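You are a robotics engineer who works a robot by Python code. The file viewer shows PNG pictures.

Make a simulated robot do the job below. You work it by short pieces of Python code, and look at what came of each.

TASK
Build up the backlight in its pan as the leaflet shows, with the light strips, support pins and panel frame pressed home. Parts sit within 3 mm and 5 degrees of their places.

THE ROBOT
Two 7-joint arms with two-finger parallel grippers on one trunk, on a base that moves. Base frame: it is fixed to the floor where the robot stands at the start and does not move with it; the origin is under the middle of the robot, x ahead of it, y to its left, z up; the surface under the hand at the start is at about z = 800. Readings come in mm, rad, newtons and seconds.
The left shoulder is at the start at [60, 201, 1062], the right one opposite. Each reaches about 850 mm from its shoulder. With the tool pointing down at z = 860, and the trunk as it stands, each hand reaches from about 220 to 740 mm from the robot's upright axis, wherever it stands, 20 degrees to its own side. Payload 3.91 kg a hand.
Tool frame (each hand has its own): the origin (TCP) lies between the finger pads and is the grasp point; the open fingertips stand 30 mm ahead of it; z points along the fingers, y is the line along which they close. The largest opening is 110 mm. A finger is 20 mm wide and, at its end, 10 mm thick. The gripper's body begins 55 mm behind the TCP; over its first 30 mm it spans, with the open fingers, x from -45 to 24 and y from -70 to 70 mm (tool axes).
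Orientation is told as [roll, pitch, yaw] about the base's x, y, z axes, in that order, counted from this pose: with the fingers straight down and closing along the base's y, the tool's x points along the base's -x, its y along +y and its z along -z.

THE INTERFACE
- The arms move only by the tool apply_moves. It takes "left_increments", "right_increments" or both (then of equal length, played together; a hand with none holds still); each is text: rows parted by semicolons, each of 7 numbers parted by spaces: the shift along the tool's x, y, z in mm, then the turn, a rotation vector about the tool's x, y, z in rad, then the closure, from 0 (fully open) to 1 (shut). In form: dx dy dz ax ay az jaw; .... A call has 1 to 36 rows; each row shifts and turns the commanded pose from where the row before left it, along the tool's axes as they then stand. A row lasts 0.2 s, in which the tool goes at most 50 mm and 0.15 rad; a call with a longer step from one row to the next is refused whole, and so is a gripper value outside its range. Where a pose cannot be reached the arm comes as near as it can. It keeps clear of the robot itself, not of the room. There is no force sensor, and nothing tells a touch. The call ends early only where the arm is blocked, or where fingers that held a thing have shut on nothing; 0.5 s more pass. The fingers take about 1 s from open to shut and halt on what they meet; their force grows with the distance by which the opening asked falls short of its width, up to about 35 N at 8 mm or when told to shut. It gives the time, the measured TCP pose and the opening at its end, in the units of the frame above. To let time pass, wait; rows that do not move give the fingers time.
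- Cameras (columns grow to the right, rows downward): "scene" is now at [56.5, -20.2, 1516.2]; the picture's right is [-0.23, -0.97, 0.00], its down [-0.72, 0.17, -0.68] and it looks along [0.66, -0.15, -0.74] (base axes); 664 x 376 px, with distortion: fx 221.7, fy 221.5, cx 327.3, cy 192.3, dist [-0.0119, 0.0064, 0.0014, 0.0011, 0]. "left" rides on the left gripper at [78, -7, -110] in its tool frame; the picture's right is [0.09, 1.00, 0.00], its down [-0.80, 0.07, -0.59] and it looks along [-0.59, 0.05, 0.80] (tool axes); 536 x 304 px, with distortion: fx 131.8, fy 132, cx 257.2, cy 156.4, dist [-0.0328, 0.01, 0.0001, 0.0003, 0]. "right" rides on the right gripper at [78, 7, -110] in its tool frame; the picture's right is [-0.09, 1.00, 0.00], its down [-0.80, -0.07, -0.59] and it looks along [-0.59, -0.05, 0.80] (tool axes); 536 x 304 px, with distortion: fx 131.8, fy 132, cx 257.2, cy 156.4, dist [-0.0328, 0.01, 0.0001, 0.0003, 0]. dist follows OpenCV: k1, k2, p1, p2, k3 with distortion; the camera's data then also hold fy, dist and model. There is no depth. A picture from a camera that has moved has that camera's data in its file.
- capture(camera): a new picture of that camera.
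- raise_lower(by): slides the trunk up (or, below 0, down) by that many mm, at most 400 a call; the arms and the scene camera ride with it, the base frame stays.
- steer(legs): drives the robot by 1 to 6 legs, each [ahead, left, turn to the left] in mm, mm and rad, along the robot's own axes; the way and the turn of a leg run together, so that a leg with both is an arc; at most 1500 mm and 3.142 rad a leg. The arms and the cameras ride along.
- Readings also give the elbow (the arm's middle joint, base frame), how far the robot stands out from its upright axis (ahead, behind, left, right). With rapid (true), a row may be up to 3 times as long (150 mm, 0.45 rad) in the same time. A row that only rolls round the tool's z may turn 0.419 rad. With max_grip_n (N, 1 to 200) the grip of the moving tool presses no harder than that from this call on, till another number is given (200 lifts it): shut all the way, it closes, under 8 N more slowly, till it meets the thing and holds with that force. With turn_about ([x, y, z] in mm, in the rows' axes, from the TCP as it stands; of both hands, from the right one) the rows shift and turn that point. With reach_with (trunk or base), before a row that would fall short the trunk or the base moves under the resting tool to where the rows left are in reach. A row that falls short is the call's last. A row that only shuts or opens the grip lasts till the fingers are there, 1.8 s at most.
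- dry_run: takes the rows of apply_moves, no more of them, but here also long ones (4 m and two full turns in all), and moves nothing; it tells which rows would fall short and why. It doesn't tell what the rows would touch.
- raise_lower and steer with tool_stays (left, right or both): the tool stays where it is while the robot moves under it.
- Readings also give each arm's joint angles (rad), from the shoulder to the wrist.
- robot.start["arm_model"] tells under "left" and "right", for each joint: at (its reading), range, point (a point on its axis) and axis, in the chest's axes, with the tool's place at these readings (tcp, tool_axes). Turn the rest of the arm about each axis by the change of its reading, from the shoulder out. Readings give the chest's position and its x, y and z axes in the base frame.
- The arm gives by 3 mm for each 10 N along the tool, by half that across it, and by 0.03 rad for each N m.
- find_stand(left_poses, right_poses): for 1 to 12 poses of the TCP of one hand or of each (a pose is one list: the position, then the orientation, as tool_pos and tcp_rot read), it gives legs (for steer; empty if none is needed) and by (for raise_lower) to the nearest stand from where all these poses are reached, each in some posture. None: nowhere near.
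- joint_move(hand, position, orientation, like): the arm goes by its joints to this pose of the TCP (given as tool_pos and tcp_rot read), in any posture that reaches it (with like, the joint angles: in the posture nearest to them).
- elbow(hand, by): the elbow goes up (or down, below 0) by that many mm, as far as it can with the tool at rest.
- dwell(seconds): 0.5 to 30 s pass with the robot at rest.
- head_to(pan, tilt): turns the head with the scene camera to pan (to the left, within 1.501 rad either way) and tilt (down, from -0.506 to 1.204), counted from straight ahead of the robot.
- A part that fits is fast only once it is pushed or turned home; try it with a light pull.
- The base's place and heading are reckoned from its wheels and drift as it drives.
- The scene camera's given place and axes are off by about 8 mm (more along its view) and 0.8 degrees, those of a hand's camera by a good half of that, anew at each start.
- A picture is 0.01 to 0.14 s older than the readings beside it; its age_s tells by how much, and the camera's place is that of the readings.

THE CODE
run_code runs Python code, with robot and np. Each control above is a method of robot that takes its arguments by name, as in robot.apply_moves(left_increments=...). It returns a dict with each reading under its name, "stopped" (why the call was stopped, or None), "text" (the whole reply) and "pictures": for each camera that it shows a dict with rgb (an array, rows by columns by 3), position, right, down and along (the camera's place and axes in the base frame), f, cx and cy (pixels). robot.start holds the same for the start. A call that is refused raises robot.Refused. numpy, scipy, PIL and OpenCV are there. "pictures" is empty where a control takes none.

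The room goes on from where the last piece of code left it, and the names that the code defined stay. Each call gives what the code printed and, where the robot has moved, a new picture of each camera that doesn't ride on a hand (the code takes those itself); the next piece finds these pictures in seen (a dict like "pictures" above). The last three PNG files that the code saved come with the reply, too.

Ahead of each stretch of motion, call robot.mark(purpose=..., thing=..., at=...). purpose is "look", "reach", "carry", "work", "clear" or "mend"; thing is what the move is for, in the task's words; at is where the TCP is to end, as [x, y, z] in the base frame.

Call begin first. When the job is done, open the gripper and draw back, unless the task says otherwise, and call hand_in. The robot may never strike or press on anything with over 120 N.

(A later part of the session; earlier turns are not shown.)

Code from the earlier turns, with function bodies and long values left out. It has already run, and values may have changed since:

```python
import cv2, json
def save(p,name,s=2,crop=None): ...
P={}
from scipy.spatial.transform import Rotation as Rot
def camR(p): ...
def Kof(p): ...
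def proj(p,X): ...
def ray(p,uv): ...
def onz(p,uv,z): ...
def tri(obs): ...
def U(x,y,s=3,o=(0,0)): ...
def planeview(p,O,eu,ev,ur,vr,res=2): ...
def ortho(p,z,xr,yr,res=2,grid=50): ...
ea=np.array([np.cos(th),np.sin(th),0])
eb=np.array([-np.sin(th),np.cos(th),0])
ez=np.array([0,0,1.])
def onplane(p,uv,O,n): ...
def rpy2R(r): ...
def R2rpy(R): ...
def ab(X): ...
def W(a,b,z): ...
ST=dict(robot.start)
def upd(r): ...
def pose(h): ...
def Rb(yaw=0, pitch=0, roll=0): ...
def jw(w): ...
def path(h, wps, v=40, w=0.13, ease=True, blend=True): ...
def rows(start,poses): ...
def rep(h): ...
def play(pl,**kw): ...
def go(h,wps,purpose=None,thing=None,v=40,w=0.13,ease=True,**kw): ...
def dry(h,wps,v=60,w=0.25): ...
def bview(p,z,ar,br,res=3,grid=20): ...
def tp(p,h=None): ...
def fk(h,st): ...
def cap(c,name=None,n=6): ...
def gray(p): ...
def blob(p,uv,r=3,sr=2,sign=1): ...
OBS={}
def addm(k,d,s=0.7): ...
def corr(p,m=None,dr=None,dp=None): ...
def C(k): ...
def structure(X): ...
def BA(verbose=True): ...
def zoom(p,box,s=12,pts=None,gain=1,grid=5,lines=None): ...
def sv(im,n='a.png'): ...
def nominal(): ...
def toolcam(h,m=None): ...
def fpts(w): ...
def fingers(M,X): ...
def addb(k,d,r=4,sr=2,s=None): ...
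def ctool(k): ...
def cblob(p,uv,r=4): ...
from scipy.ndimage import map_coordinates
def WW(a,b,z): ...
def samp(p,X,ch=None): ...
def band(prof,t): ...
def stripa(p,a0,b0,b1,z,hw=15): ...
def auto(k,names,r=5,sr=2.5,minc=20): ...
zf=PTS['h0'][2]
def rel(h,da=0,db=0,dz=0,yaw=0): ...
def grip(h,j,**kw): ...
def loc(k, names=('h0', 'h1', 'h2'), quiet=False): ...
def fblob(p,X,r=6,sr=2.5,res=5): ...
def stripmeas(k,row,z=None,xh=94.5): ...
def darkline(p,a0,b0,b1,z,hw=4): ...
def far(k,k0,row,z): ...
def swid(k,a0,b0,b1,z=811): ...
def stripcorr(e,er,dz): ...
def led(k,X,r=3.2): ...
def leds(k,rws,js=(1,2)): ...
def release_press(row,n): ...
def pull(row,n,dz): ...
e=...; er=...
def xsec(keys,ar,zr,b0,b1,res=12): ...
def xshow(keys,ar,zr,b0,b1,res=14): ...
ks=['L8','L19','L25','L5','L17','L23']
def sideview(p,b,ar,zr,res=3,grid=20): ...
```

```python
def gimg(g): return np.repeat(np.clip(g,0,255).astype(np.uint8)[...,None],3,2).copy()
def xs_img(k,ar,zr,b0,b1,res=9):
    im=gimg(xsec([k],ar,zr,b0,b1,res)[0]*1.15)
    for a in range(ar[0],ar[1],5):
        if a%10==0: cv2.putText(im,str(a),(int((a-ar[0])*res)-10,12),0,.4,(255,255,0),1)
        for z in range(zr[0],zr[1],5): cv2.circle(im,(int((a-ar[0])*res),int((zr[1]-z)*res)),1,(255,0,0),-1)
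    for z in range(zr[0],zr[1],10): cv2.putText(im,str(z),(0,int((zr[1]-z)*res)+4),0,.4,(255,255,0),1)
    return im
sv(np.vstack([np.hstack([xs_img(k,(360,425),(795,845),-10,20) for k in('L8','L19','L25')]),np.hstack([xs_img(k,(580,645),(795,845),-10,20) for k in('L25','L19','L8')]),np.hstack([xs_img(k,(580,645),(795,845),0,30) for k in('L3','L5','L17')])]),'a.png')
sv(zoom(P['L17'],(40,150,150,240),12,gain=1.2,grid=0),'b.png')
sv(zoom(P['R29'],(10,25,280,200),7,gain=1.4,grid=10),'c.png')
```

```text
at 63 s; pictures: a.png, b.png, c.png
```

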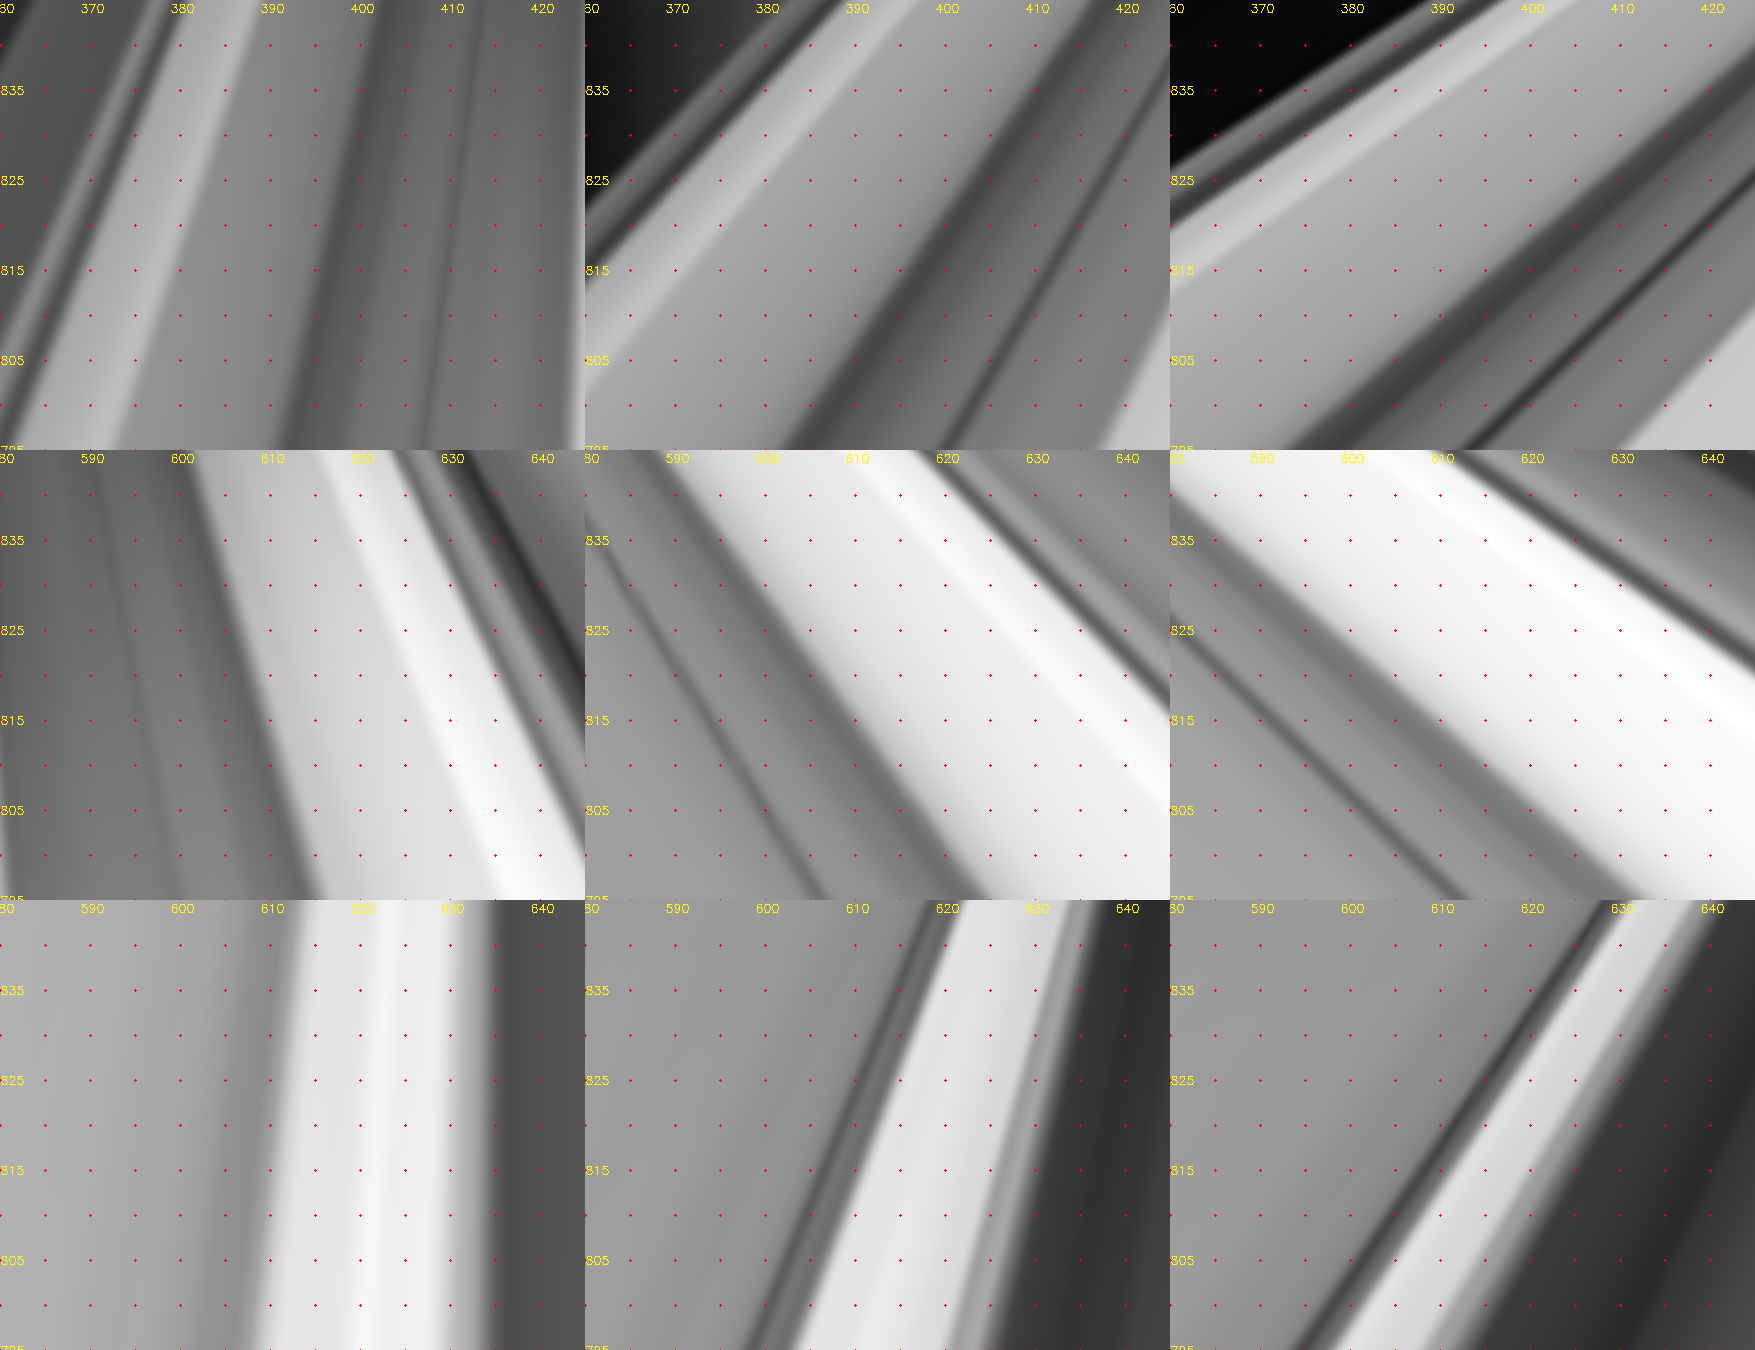

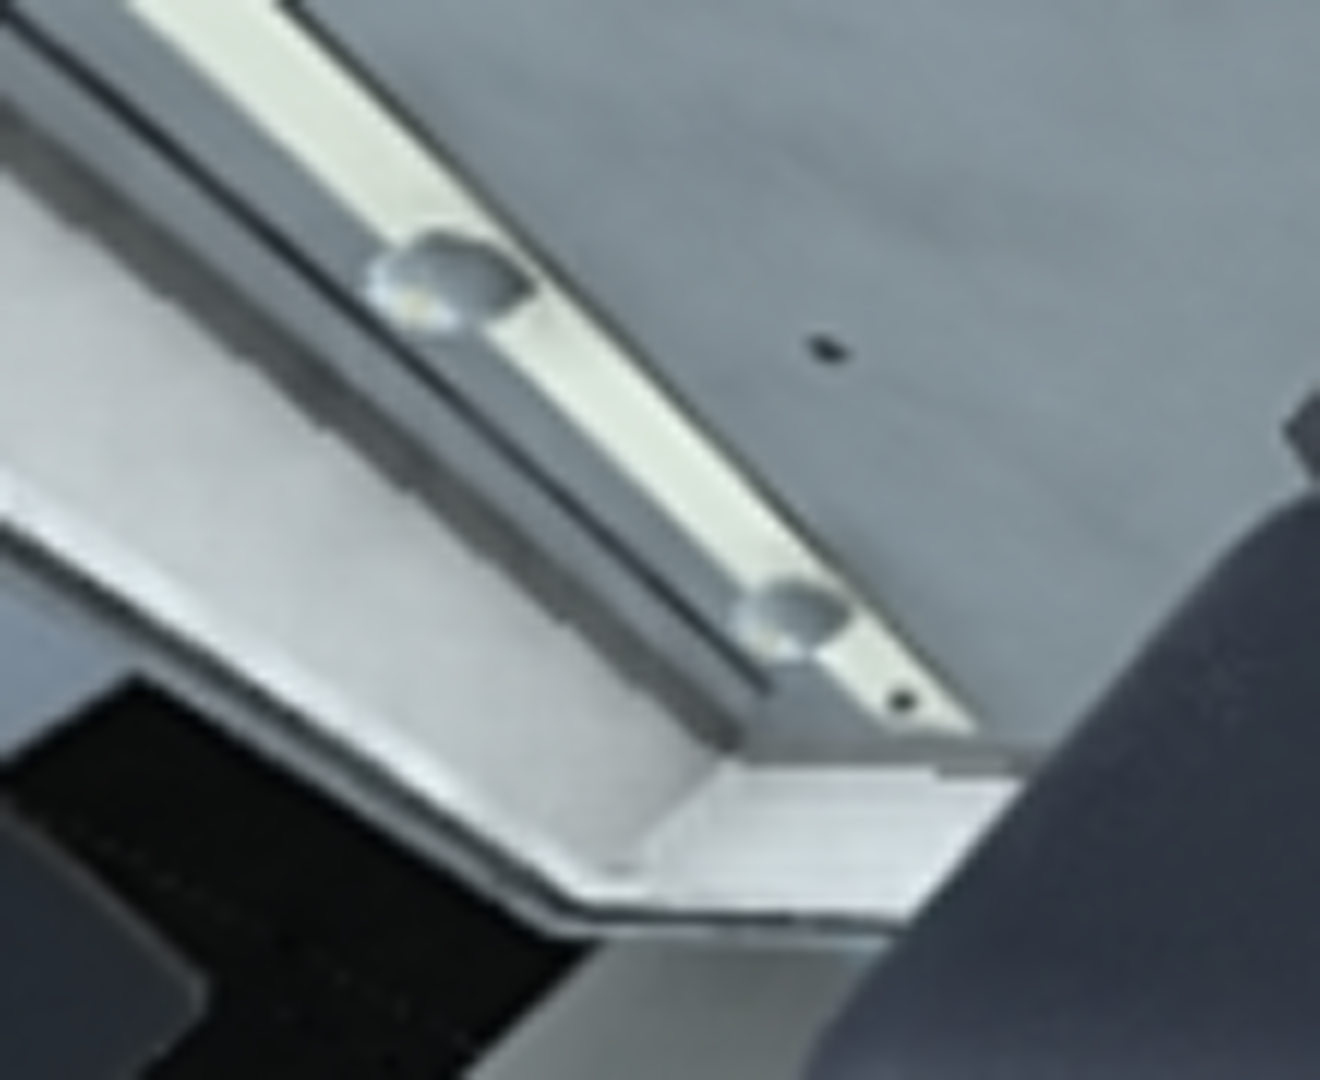

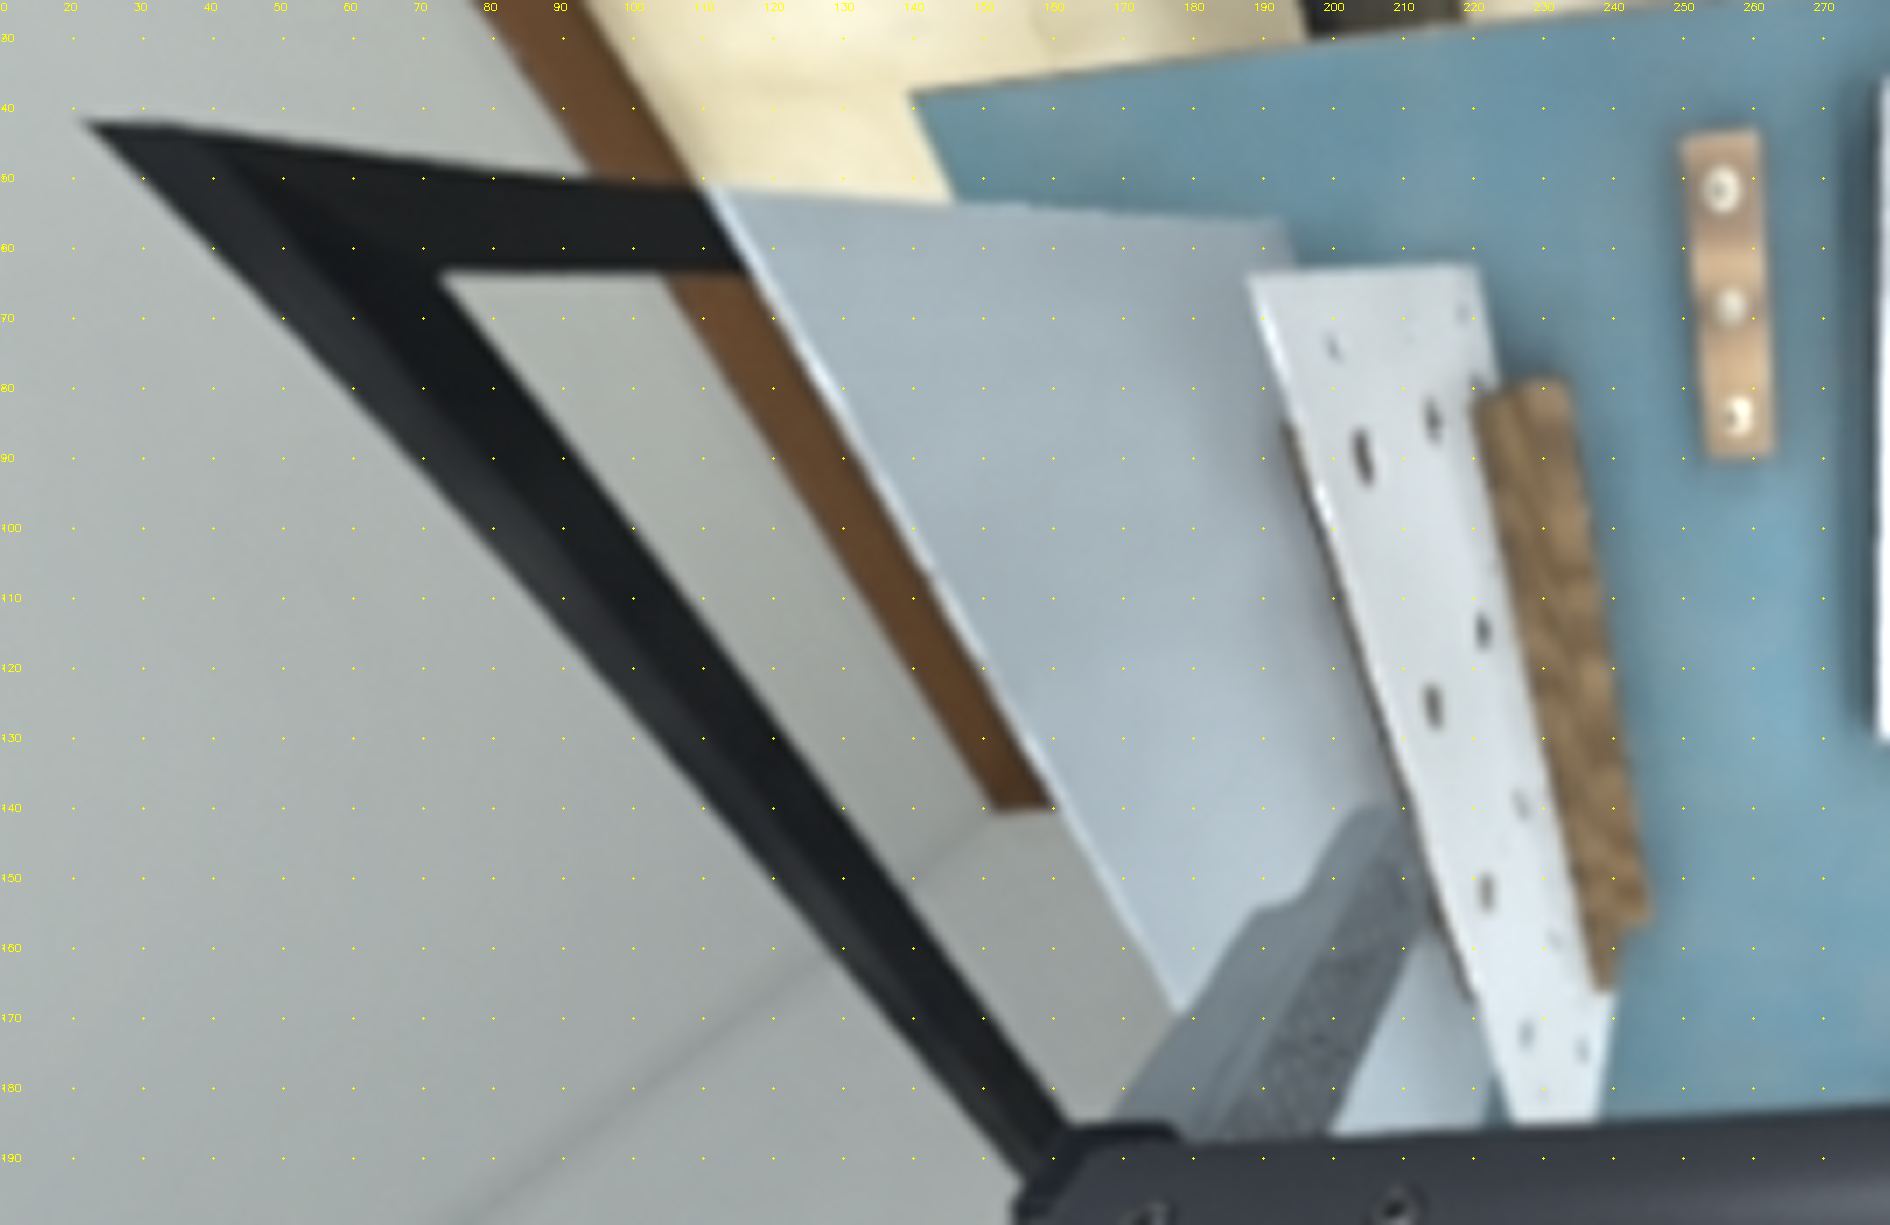

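```python
for nm,a,b in [('plate',(530,78),(663,146)),('label',(488,85),(648,165)),('c',(527,138),(668,205)),('d',(290,80),(528,197))]:
    X,e=tri([(C('L0'),U(*a)),(C('R0'),U(*b))]);print(nm,ab(X),e)
for nm,o in [('diff top near',[('R29',(110.5,51)),('S29',U(1346,668))]),('diff bot near',[('R29',(193,56)),('S29',U(1254,800)),('L0',U(310,319))]),('diff top far',[('L1',U(118,660)),('S0',U(1005,322))]),('frame top near',[('R29',(21,41.7)),('S29',U(1440,648))]),('frame inner',[('R29',(72,63.2)),('S29',U(1402,651))])]:
    X,e=tri([(C(k),np.array(uv)) for k,uv in o]);print(nm,ab(X),e)
def fview(k):
    p=C(k);im=bview(p,0,(-900,500),(-900,600),.4,100)
    A=np.arange(500,-900,-2.5);B=np.arange(600,-900,-2.5);m=((WW(A[:,None],B[None,:],0)-p['position'])@p['along'])<100;im[m]=0;return im
sv(np.vstack([np.hstack([fview(k) for k in('L8','L13','R0')]),np.hstack([fview(k) for k in('L3','S0','S29')])]),'a.png')
def Rax(z,y): z=np.array(z,float);y=np.array(y,float);return np.array([np.cross(y,z),y,z]).T
def rot(ax,deg): return Rot.from_rotvec(np.asarray(ax)*np.radians(deg)).as_matrix()
for s in(1,-1):
    RH=Rax(-eb,s*ez);RP=rot(eb,10)@Rax(ea,s*ez)
    dry('left',[(W(572,-72,900),None),(W(540,70,1180),RH),(W(540,10,1180),RH),(W(680,-36,960),RP),(W(720,-36,853),RP)])
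dry('right',[(W(607,-421,1085),Rb()),(W(607,-421,1037),Rb()),(W(607,-421,1130),Rb()),(W(540,-230,1180),Rax(eb,ez))])
```

```text
plate [  69.69 -521.36  -25.72] [array([0. , 0.1]), array([-0. , -0.1])]
label [ 109.85 -535.25  155.24] [array([0.1, 0.8]), array([-0. , -0.6])]
c [ 186.21 -549.8    56.03] [array([0. , 1.3]), array([-0. , -1.1])]
d [ 103.08 -727.54  374.13] [array([-0.2, -0.6]), array([0.1, 0.4])]
diff top near [ 395.6  -497.08 1064.26] [array([ 0.6, -0.1]), array([ 0.2, -0.1])]
diff bot near [ 393.87 -495.04  812.01] [array([-0.7, -0.1]), array([-0.6, -0.1]), array([-0.1, -0.2])]
diff top far [ 819.56 -495.56 1065.55] [array([ 0.2, -0.4]), array([-0.1, -0.2])]
frame top near [ 387.23 -569.17 1082.01] [array([ 0.8, -0.1]), array([ 0.2, -0.2])]
frame inner [ 403.67 -558.55 1060.65] [array([ 1.9, -0.5]), array([ 0.6, -0.6])]
19 every row is in reach
19 every row is in reach
12 every row is in reach
at 63 s; pictures: scene, a.png
```

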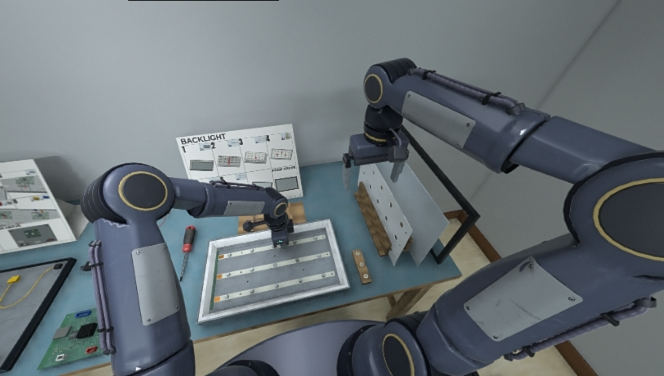

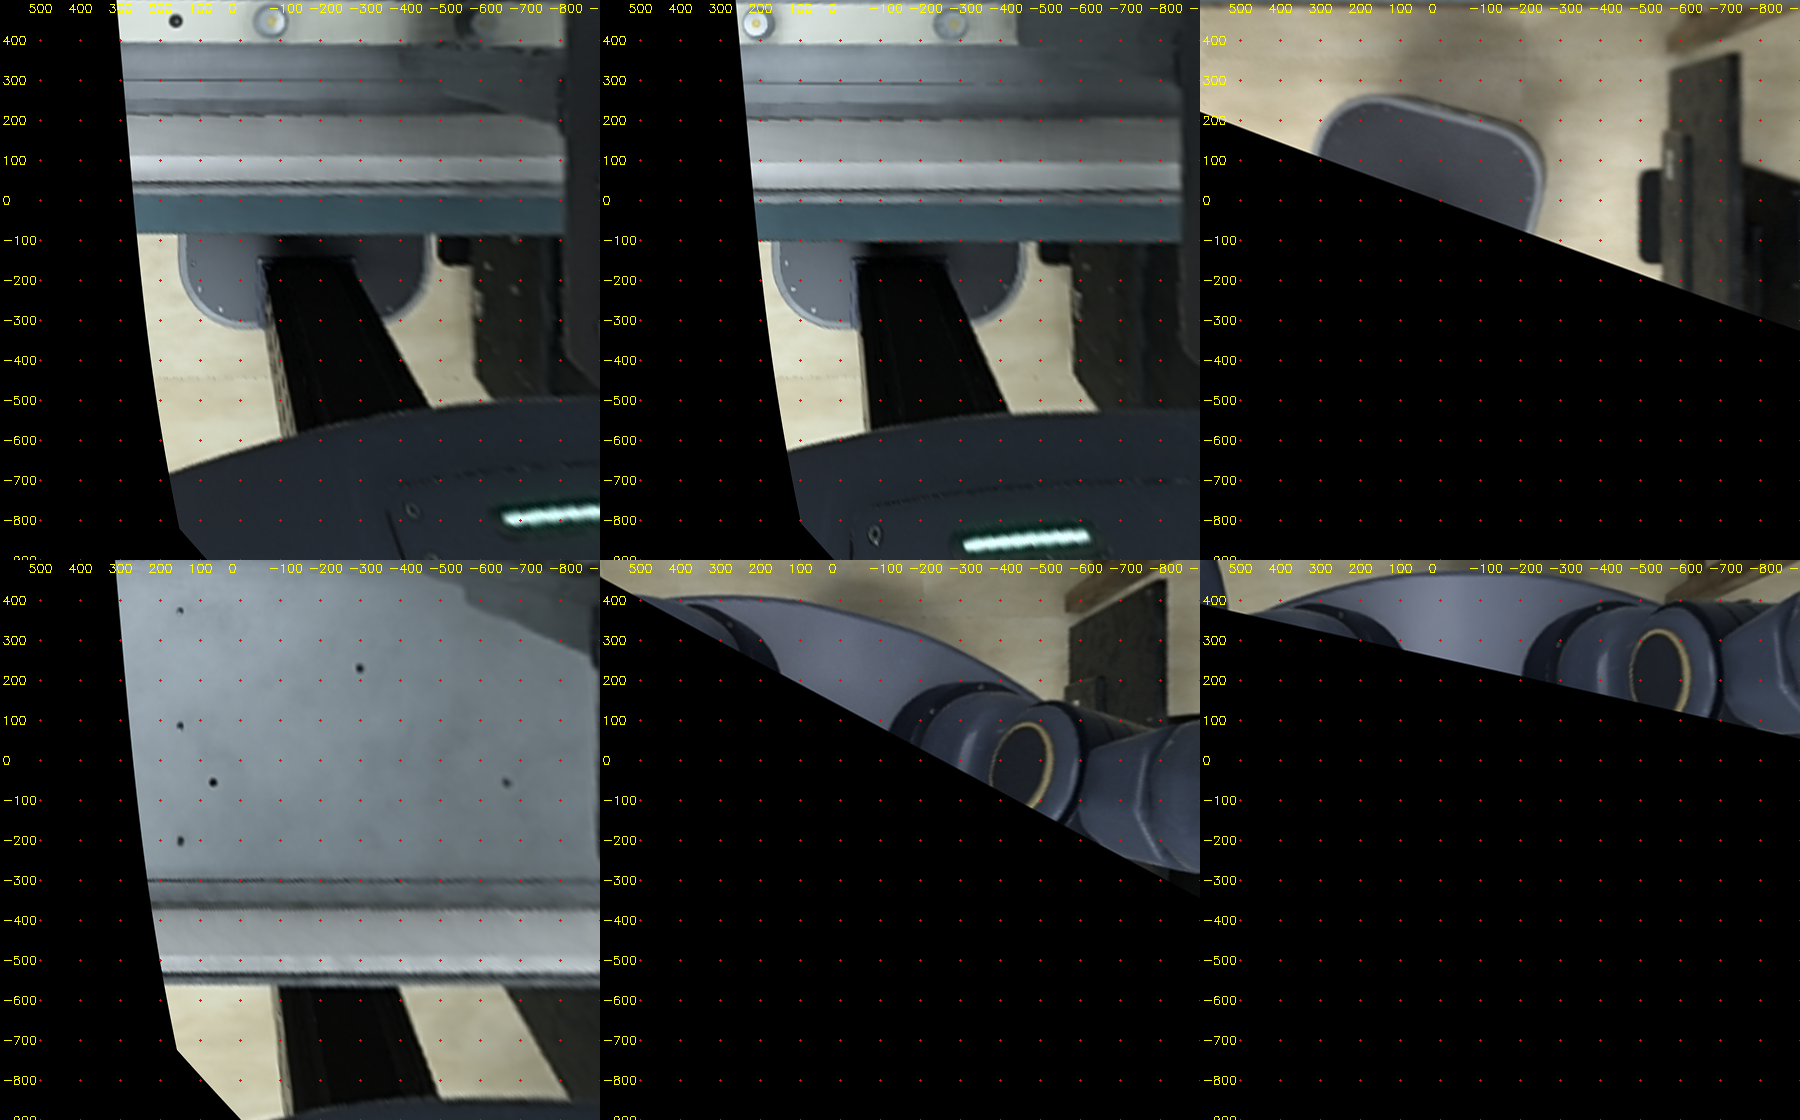

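```python
def fkq(h,q,base=(109,-109,1061)):
    m=robot.start['arm_model'][h]; d=np.array(q)-m['at']; pts=np.array(m['point']+[m['tcp']],float); ax=np.array(m['axis'],float); R=np.array(m['tool_axes']).T
    for i in range(7):
        Q=Rot.from_rotvec(ax[i]/np.linalg.norm(ax[i])*d[i]).as_matrix(); pts[i+1:]=(pts[i+1:]-pts[i])@Q.T+pts[i]; ax[i+1:]=ax[i+1:]@Q.T; R=Q@R
    Cm=rot(ez,15.6); return pts@Cm.T+W(*base),ax@Cm.T,Cm@R
def sim(h,wps,q=None,base=(111,-108,1061)):
    q=np.array(ST[h+'_joint angles'] if q is None else q); rg=np.array(robot.start['arm_model'][h]['range']); base=np.array(base,float)
    for w_ in wps:
        pts,ax,R=fkq(h,q,base);p0=pts[-1];R0_=R;b1=np.array(w_[2],float) if len(w_)>2 else base;R1=w_[1] if w_[1] is not None else R;rv=Rot.from_matrix(R1@R.T).as_rotvec()
        for t in np.linspace(0,1,30):
            for it in range(3):
                pts,ax,R=fkq(h,q,base+(b1-base)*t);J=np.vstack([np.cross(ax,pts[-1]-pts[:7]).T/300,ax.T]);e=np.r_[(p0+(w_[0]-p0)*t-pts[-1])/300,Rot.from_matrix(Rot.from_rotvec(rv*t).as_matrix()@R0_@R.T).as_rotvec()]
                q=q+J.T@np.linalg.solve(J@J.T+1e-4*np.eye(6),e)
        base=b1;print(h,q,'margin %.2f'%np.min(np.minimum(q-rg[:,0],rg[:,1]-q)),'elbow',ab(pts[3]),'wrist',ab(pts[5]),'err %.1f'%(300*np.linalg.norm(e)))
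    return q
for s in(1,-1):
    RH=Rax(-eb,s*ez);RP=rot(eb,10)@Rax(ea,s*ez)
    sim('left',[(W(540,10,1180),RH),(W(381,-36,853),RP,(-200,-108,1061))])
sim('right',[(W(607,-421,1037),Rb()),(W(540,-230,1180),Rax(eb,ez))])
```

```text
left [ 1.04  1.37  1.9   1.78 -0.39  0.98 -2.51] margin 0.49 elbow [ 330.77  388.16 1026.76] wrist [ 540.14  215.   1180.09] err 0.0
left [ 0.46  1.53  0.74  1.86 -0.15 -1.42 -2.71] margin 0.29 elbow [ 156.96  244.23 1024.27] wrist [179.13 -35.85 888.67] err 0.0
left [ 0.81  0.46  0.81  1.78  0.94  1.29 -0.44] margin 0.72 elbow [ 269.09  301.33 1308.32] wrist [ 539.98  215.   1179.9 ] err 0.0
left [ 0.26  1.38  0.52  1.86  3.13  1.45 -2.44] margin -0.27 elbow [ 175.66  200.76 1091.48] wrist [179.1  -36.14 888.51] err 0.0
right [ 0.21  0.43  0.14  1.46 -0.43  1.25  0.06] margin 0.75 elbow [ 311.26 -439.62 1339.72] wrist [ 606.99 -421.07 1242.  ] err 0.0
right [ 0.62  0.37  0.5   1.79  1.05  1.42 -0.52] margin 0.59 elbow [ 272.31 -482.09 1333.23] wrist [ 539.96 -435.   1179.95] err 0.0
at 63 s; pictures: none, as the robot has not moved
```

```python
RH=Rax(-eb,ez)
pl={'left':path('left',[(W(572,-70,895),None,jw(20),30),(W(540,90,1180),RH,jw(40))],v=45,w=.14),
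    'right':path('right',[(W(590,-410,1140),Rb(),jw(40)),(W(608,-421,1085),Rb(),jw(30))],v=20)}
robot.mark(purpose='reach',thing='reflector sheet',at=[float(x) for x in W(608,-421,1085)])
play(pl,max_grip_n=200)
for c in('left','right','scene'): save(cap(c,c[0].upper()+'30'),c+'.png',3)
```

```text
left abz [ 539.91   90.86 1179.7 ] err [-0.09  0.86 -0.3 ] rot err deg [-0.36  0.17 -0.13] w 39.6 q [1.211, 1.251, 1.852, 1.663, -0.14, 1.18, -2.709] chest [135.4, -73.9, 1060.8] t 67.2 stopped None
right abz [ 608.96 -420.33 1084.1 ] err [ 0.96  0.67 -0.9 ] rot err deg [ 0.06 -0.4  -0.05] w 31.5 q [0.175, 0.389, 0.147, 1.374, -0.412, 1.377, 0.049] chest [135.4, -73.9, 1060.8] t 67.2 stopped None
at 67 s; pictures: scene, left.png, right.png, scene.png
```

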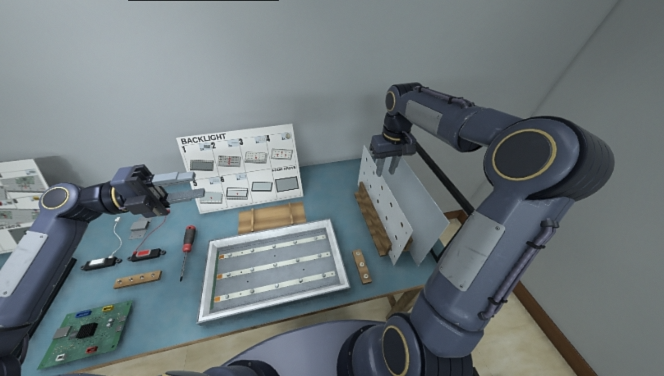

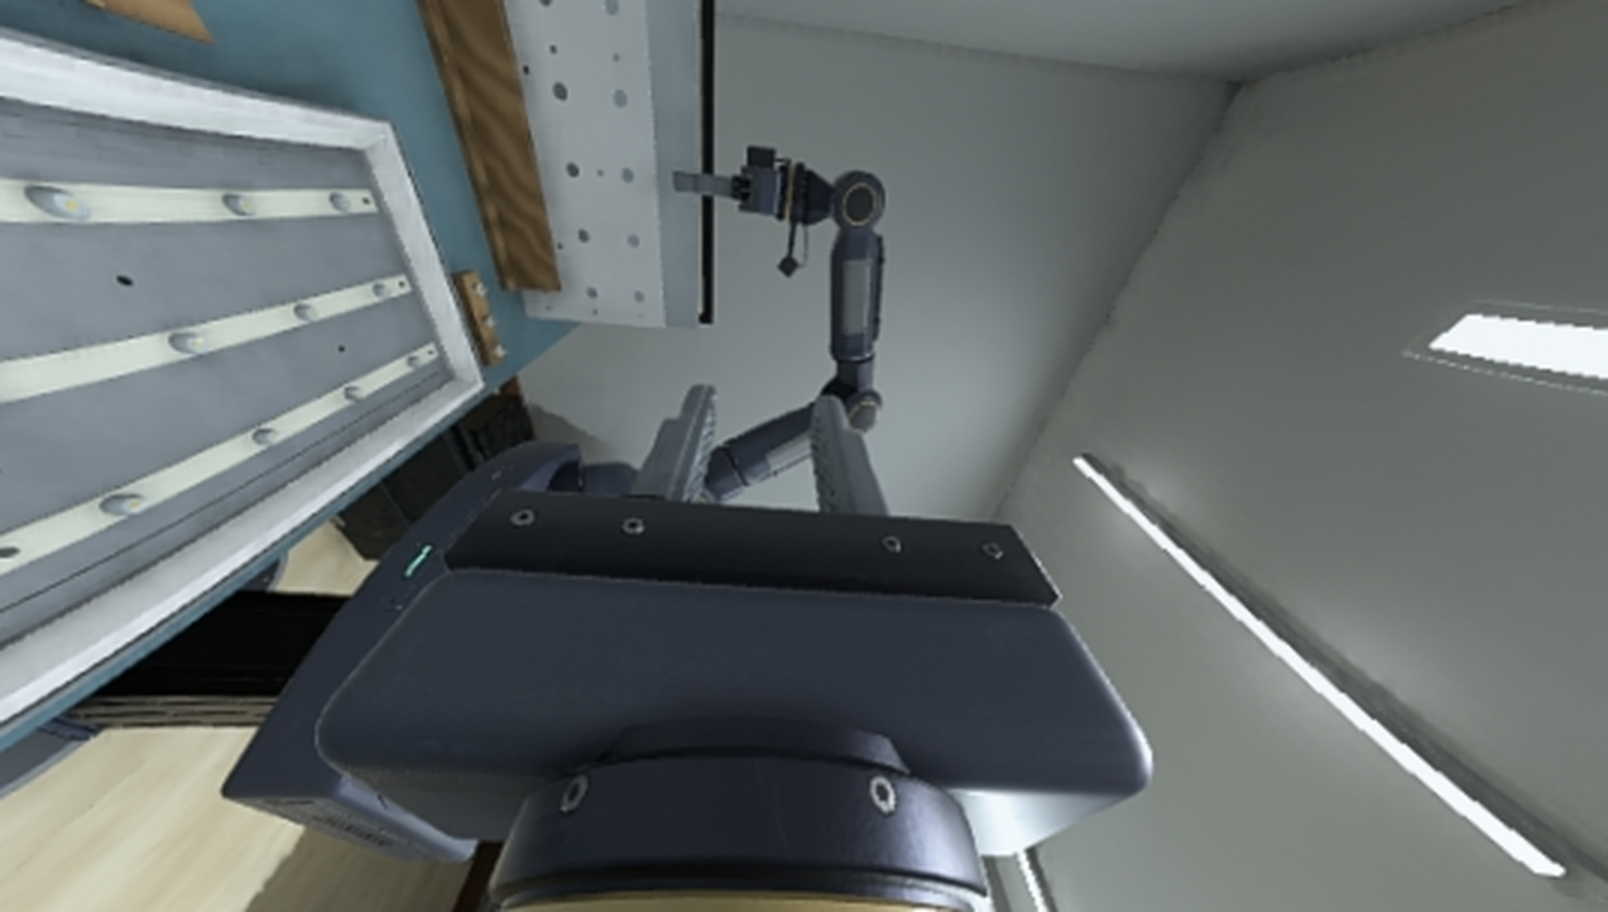

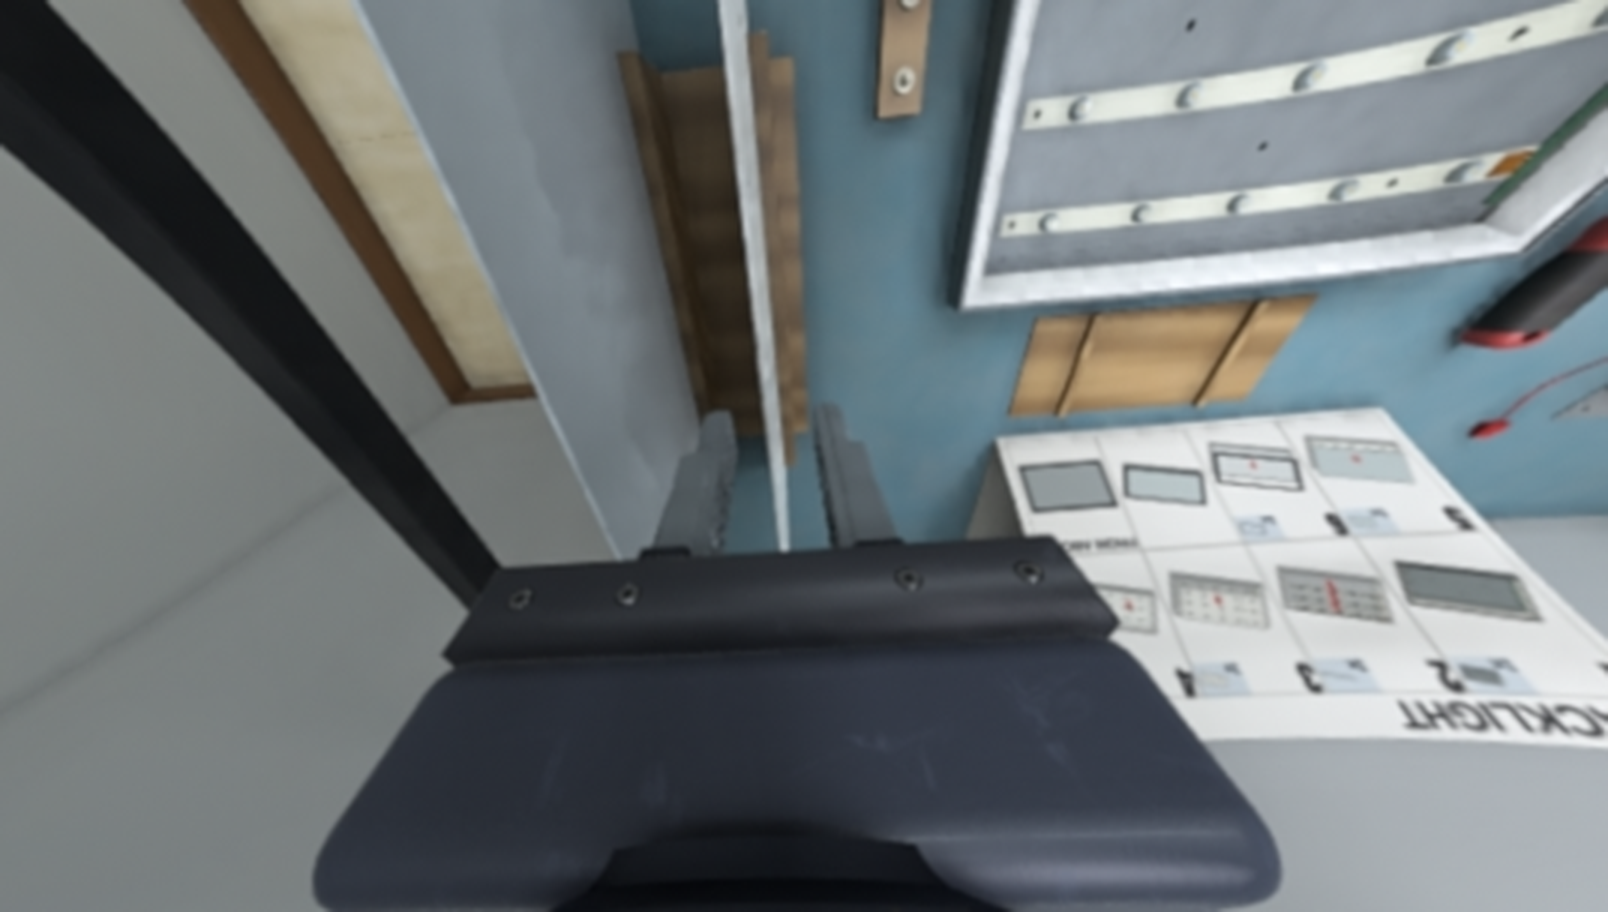

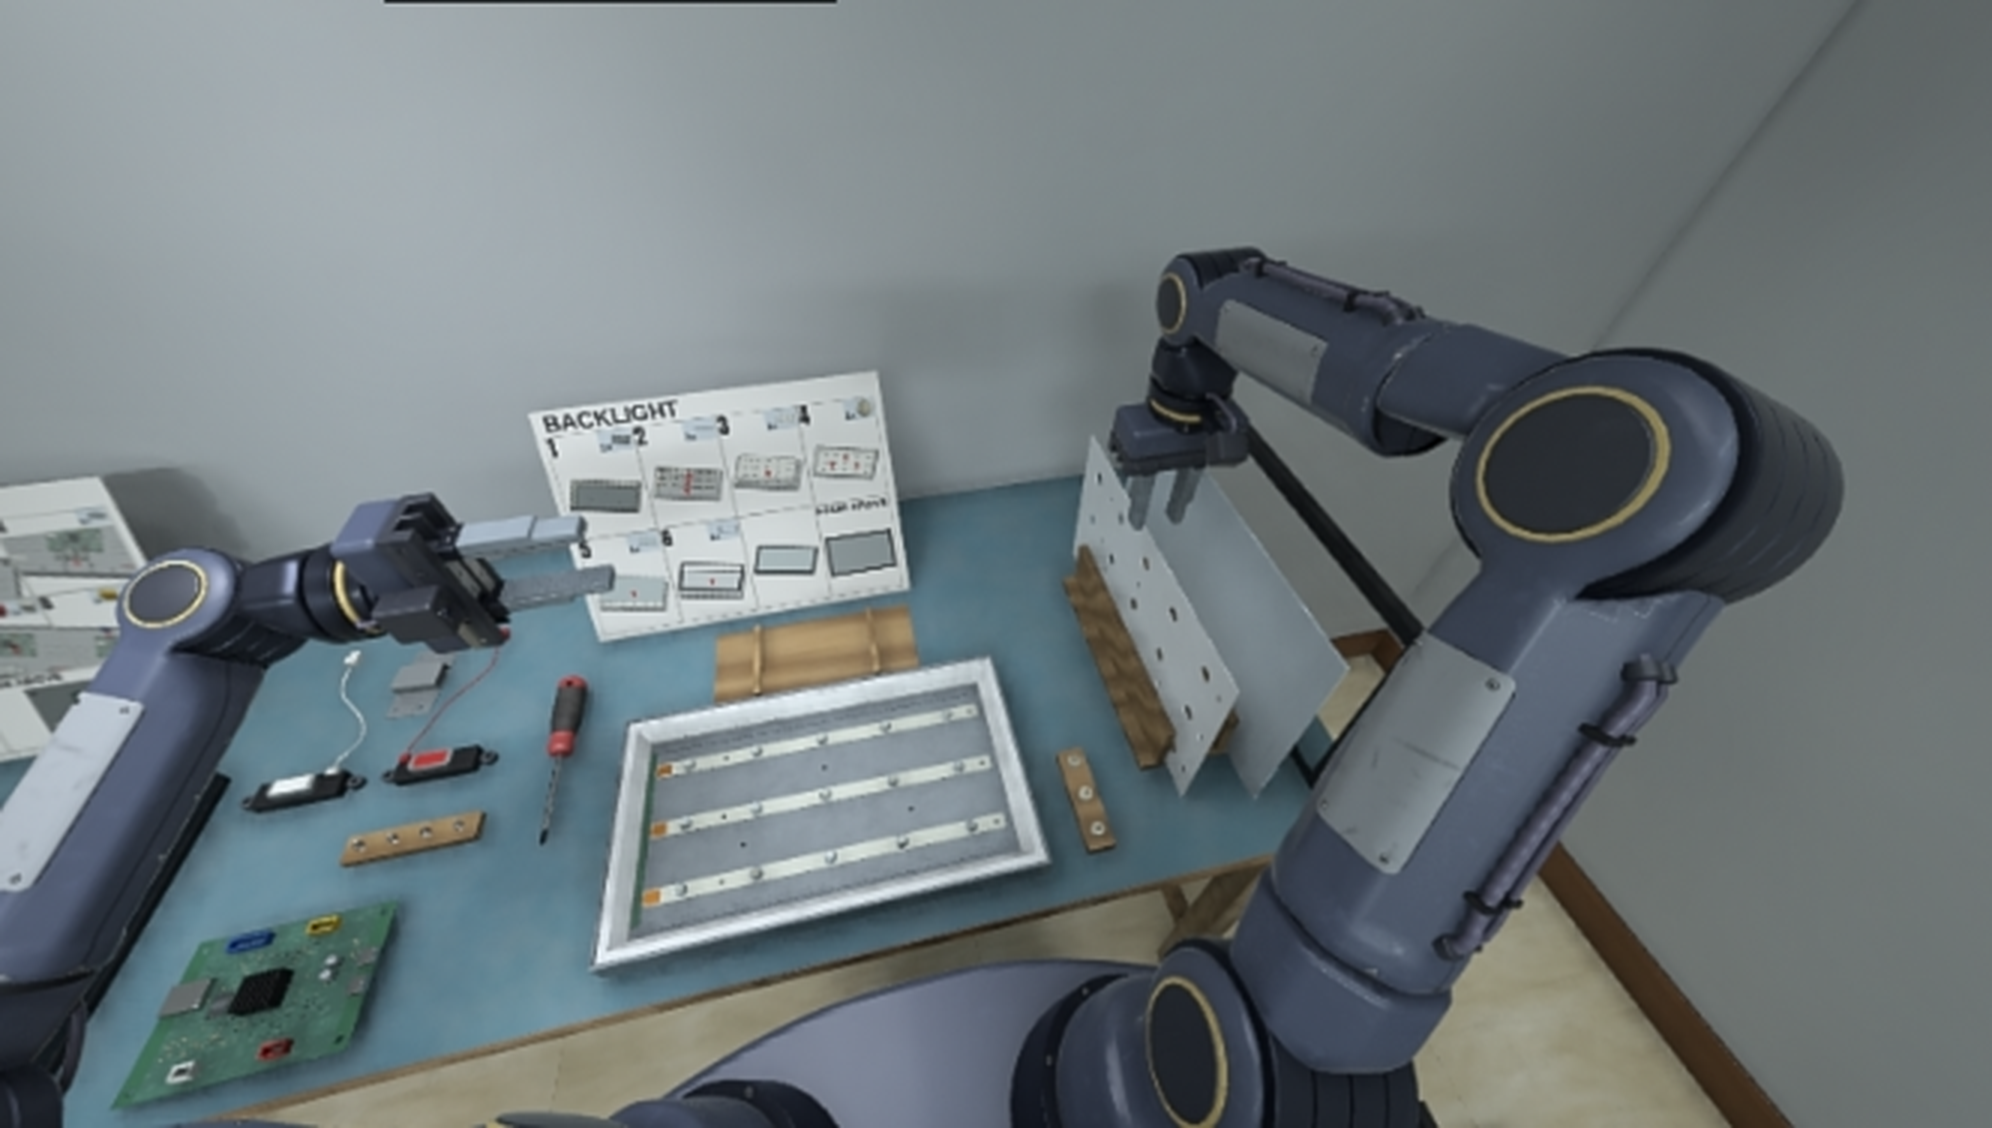

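```python
import time,inspect
keep={'L0','L1','L2','L3','L4','L5','L8','L17','L19','L25','S0','S3','R0','R3'}
for k in list(OBS):
    if k[0] not in keep: del OBS[k]
addb('L30',dict(h1=(124,281,6),h2=(341,349,3),pr2=(366,201,2),pr1=(402,284,2),pr0=(431,352,2)),sr=1)
addb('R30',dict(h1=(1262,146,4),h2=(1190,24,5),pr2=(1012,225,3),pr1=(1037,114,3),pl2=(1392,182,3),pl1=(1520,33,5)),sr=1)
addm('L30',dict(cfr=(390,119),cnr=(486,385),rtn=(665,326)));addm('R30',dict(cfr=(957,310),cfl=(1521,253),lf1=(1207,506),lf2=(1117,507)))
addb('L30',dict(hr11=(584,236,4),hr12=(573,170,4),hr13=(560,91,5),hr23=(620,98,5),hr22=(628,175,4),hrp=(600,173,3)),s=.25,sr=1)
addb('L1',dict(hr11=(160,234,9),hr12=(244,344,7),hr13=(302,425,5),hr23=(211,470,7),hr22=(116,378,10),hrp=(189,360,4)),s=.25,sr=1)
addb('L0',dict(hr11=(386,474,5),hr22=(386,578,5)),s=.25,sr=1)
t0=time.time();BA();print(time.time()-t0)
tc=toolcam('right')
sv(np.hstack([zoom(P['R30'],(225,125,295,165),14,proj(tc,fpts(31.5)),1.2),zoom(P['R0'],(290,120,335,160),14,proj(tc,fpts(109.8)),1.2)]),'a.png')
sv(sideview(C('L30'),-421.5,(380,840),(780,1100),3.5),'b.png')
sv(zoom(P['L30'],(145,80,180,130),22,gain=1.3,grid=5),'c.png')
```

```text
scene [ 8.76  3.49 -7.43] [-0.43  0.27 -0.19] sd [2.82 3.02 1.87] [0.22 0.2  0.12]
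left [ 4.08  5.27 -6.87] [ 0.18 -0.07 -0.35] sd [0.33 0.3  0.43] [0.07 0.06 0.05]
right [ 1.72 -1.47 -0.47] [ 0.19 -0.06 -0.12] sd [1.06 1.28 1.16] [0.15 0.11 0.11]
{0: (array([ 0.47, -0.79]), np.float64(0.08924004730901954))}
L0 rms 0.38 dp [ 0.07 -0.25 -0.29] [-0.01  0.   -0.02] []
L1 rms 0.21 dp [ 0.19 -0.03  0.43] [-0.03 -0.05 -0.02] []
L17 rms 0.08 dp [-0.13 -0.7   0.16] [-0.03  0.02  0.04] []
L19 rms 0.09 dp [ 0.39  0.34 -0.55] [ 0.03 -0.02  0.01] []
L2 rms 0.55 dp [-0.2   0.29 -0.14] [0.02 0.02 0.01] []
L25 rms 0.02 dp [-0.29 -0.29  0.2 ] [-0.02  0.02  0.  ] []
L3 rms 0.18 dp [0.42 0.02 0.5 ] [ 0.02 -0.03  0.01] []
L30 rms 0.25 dp [ 0.02  0.02 -0.02] [ 0.01 -0.01 -0.01] []
L4 rms 0.15 dp [-0.63 -0.53  0.04] [-0.01  0.03 -0.06] []
L5 rms 0.11 dp [ 0.12  0.79 -0.16] [ 0.03 -0.03  0.05] []
L8 rms 0.10 dp [-0.02  0.26 -0.13] [0.02 0.01 0.01] []
R0 rms 0.34 dp [-0.07  0.24  0.12] [0.04 0.   0.03] []
R3 rms 0.32 dp [ 0.1   0.02 -0.  ] [ 0.01 -0.01  0.01] []
R30 rms 0.34 dp [ 0.01 -0.2  -0.13] [-0.06  0.   -0.04] []
S0 rms 0.26 dp [0.   0.01 0.  ] [ 0.   -0.    0.01] [('pr1', array([-1.17,  0.45]))]
S3 rms 0.24 dp [-0.04 -0.05 -0.  ] [-0.01  0.01 -0.01] []
cfl [630.58 179.23 830.34] [0.9  1.59 1.44]
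cfr [ 632.57 -254.62  828.4 ] [1.07 1.07 1.57]
cnl [373.18 178.96 831.24] [0.78 1.29 1.7 ]
cnr [ 374.41 -254.56  829.92] [0.98 1.16 2.03]
h0 [467.54  52.66 808.97] [0.32 0.32 0.48]
h1 [537.62 -36.85 808.96] [0.25 0.31 0.48]
h2 [ 468.1  -126.73  808.97] [0.29 0.41 0.48]
hr11 [ 534.   -422.43  918.01] [1.05 2.01 1.55]
hr12 [ 608.67 -421.84  918.39] [1.24 2.02 1.58]
hr13 [ 683.65 -422.32  918.12] [1.35 1.88 1.46]
hr22 [ 608.89 -422.97  988.23] [1.26 1.83 1.2 ]
hr23 [ 683.57 -421.89  988.64] [1.4  1.82 1.22]
hrp [ 608.92 -422.24  953.38] [1.29 2.06 1.49]
lf1 [837.83  19.88 889.06] [1.34 0.51 1.19]
lf2 [836.3  -69.27 883.6 ] [1.41 0.67 1.25]
lf3 [811.96 -46.26 842.68] [2.05 0.81 2.6 ]
pl0 [432.42  72.38 810.35] [0.4  0.38 0.54]
pl1 [502.45  72.6  810.35] [0.33 0.33 0.53]
pl2 [572.5   72.82 810.34] [0.34 0.31 0.53]
plug0 [669.24 140.47 810.99] [1.38 1.73 2.47]
plug1 [710.44 140.13 811.81] [1.78 1.97 2.72]
plug2 [753.2 141.8 807. ] [1.98 2.13 2.94]
pr0 [ 433.32 -215.92  810.35] [0.4  0.6  0.54]
pr1 [ 503.36 -215.71  810.36] [0.35 0.58 0.54]
pr2 [ 573.4  -215.5   810.36] [0.39 0.58 0.54]
rbn [ 415.37 -420.98  813.24] [1.51 2.04 3.33]
red [822.45 374.66 807.36] [3.28 4.84 4.15]
rk1 [655.13  93.47 799.96] [0.67 1.8  9.09]
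rtf [ 801.39 -420.48 1025.02] [6.79 4.44 3.32]
rtn [ 415.51 -422.74 1024.98] [1.02 1.45 1.23]
sl0 [669.18  73.55 812.99] [0.34 0.32 1.12]
sl1 [709.28  73.72 812.99] [0.39 0.36 1.12]
sl2 [749.33  73.89 812.99] [0.57 0.41 1.13]
tc [ 342.   -631.98  799.89] [1.46 3.35 3.05]
tip [515.04 261.87 807.04] [0.96 2.12 2.34]
0.9648523330688477
at 67 s; pictures: a.png, b.png, c.png
```

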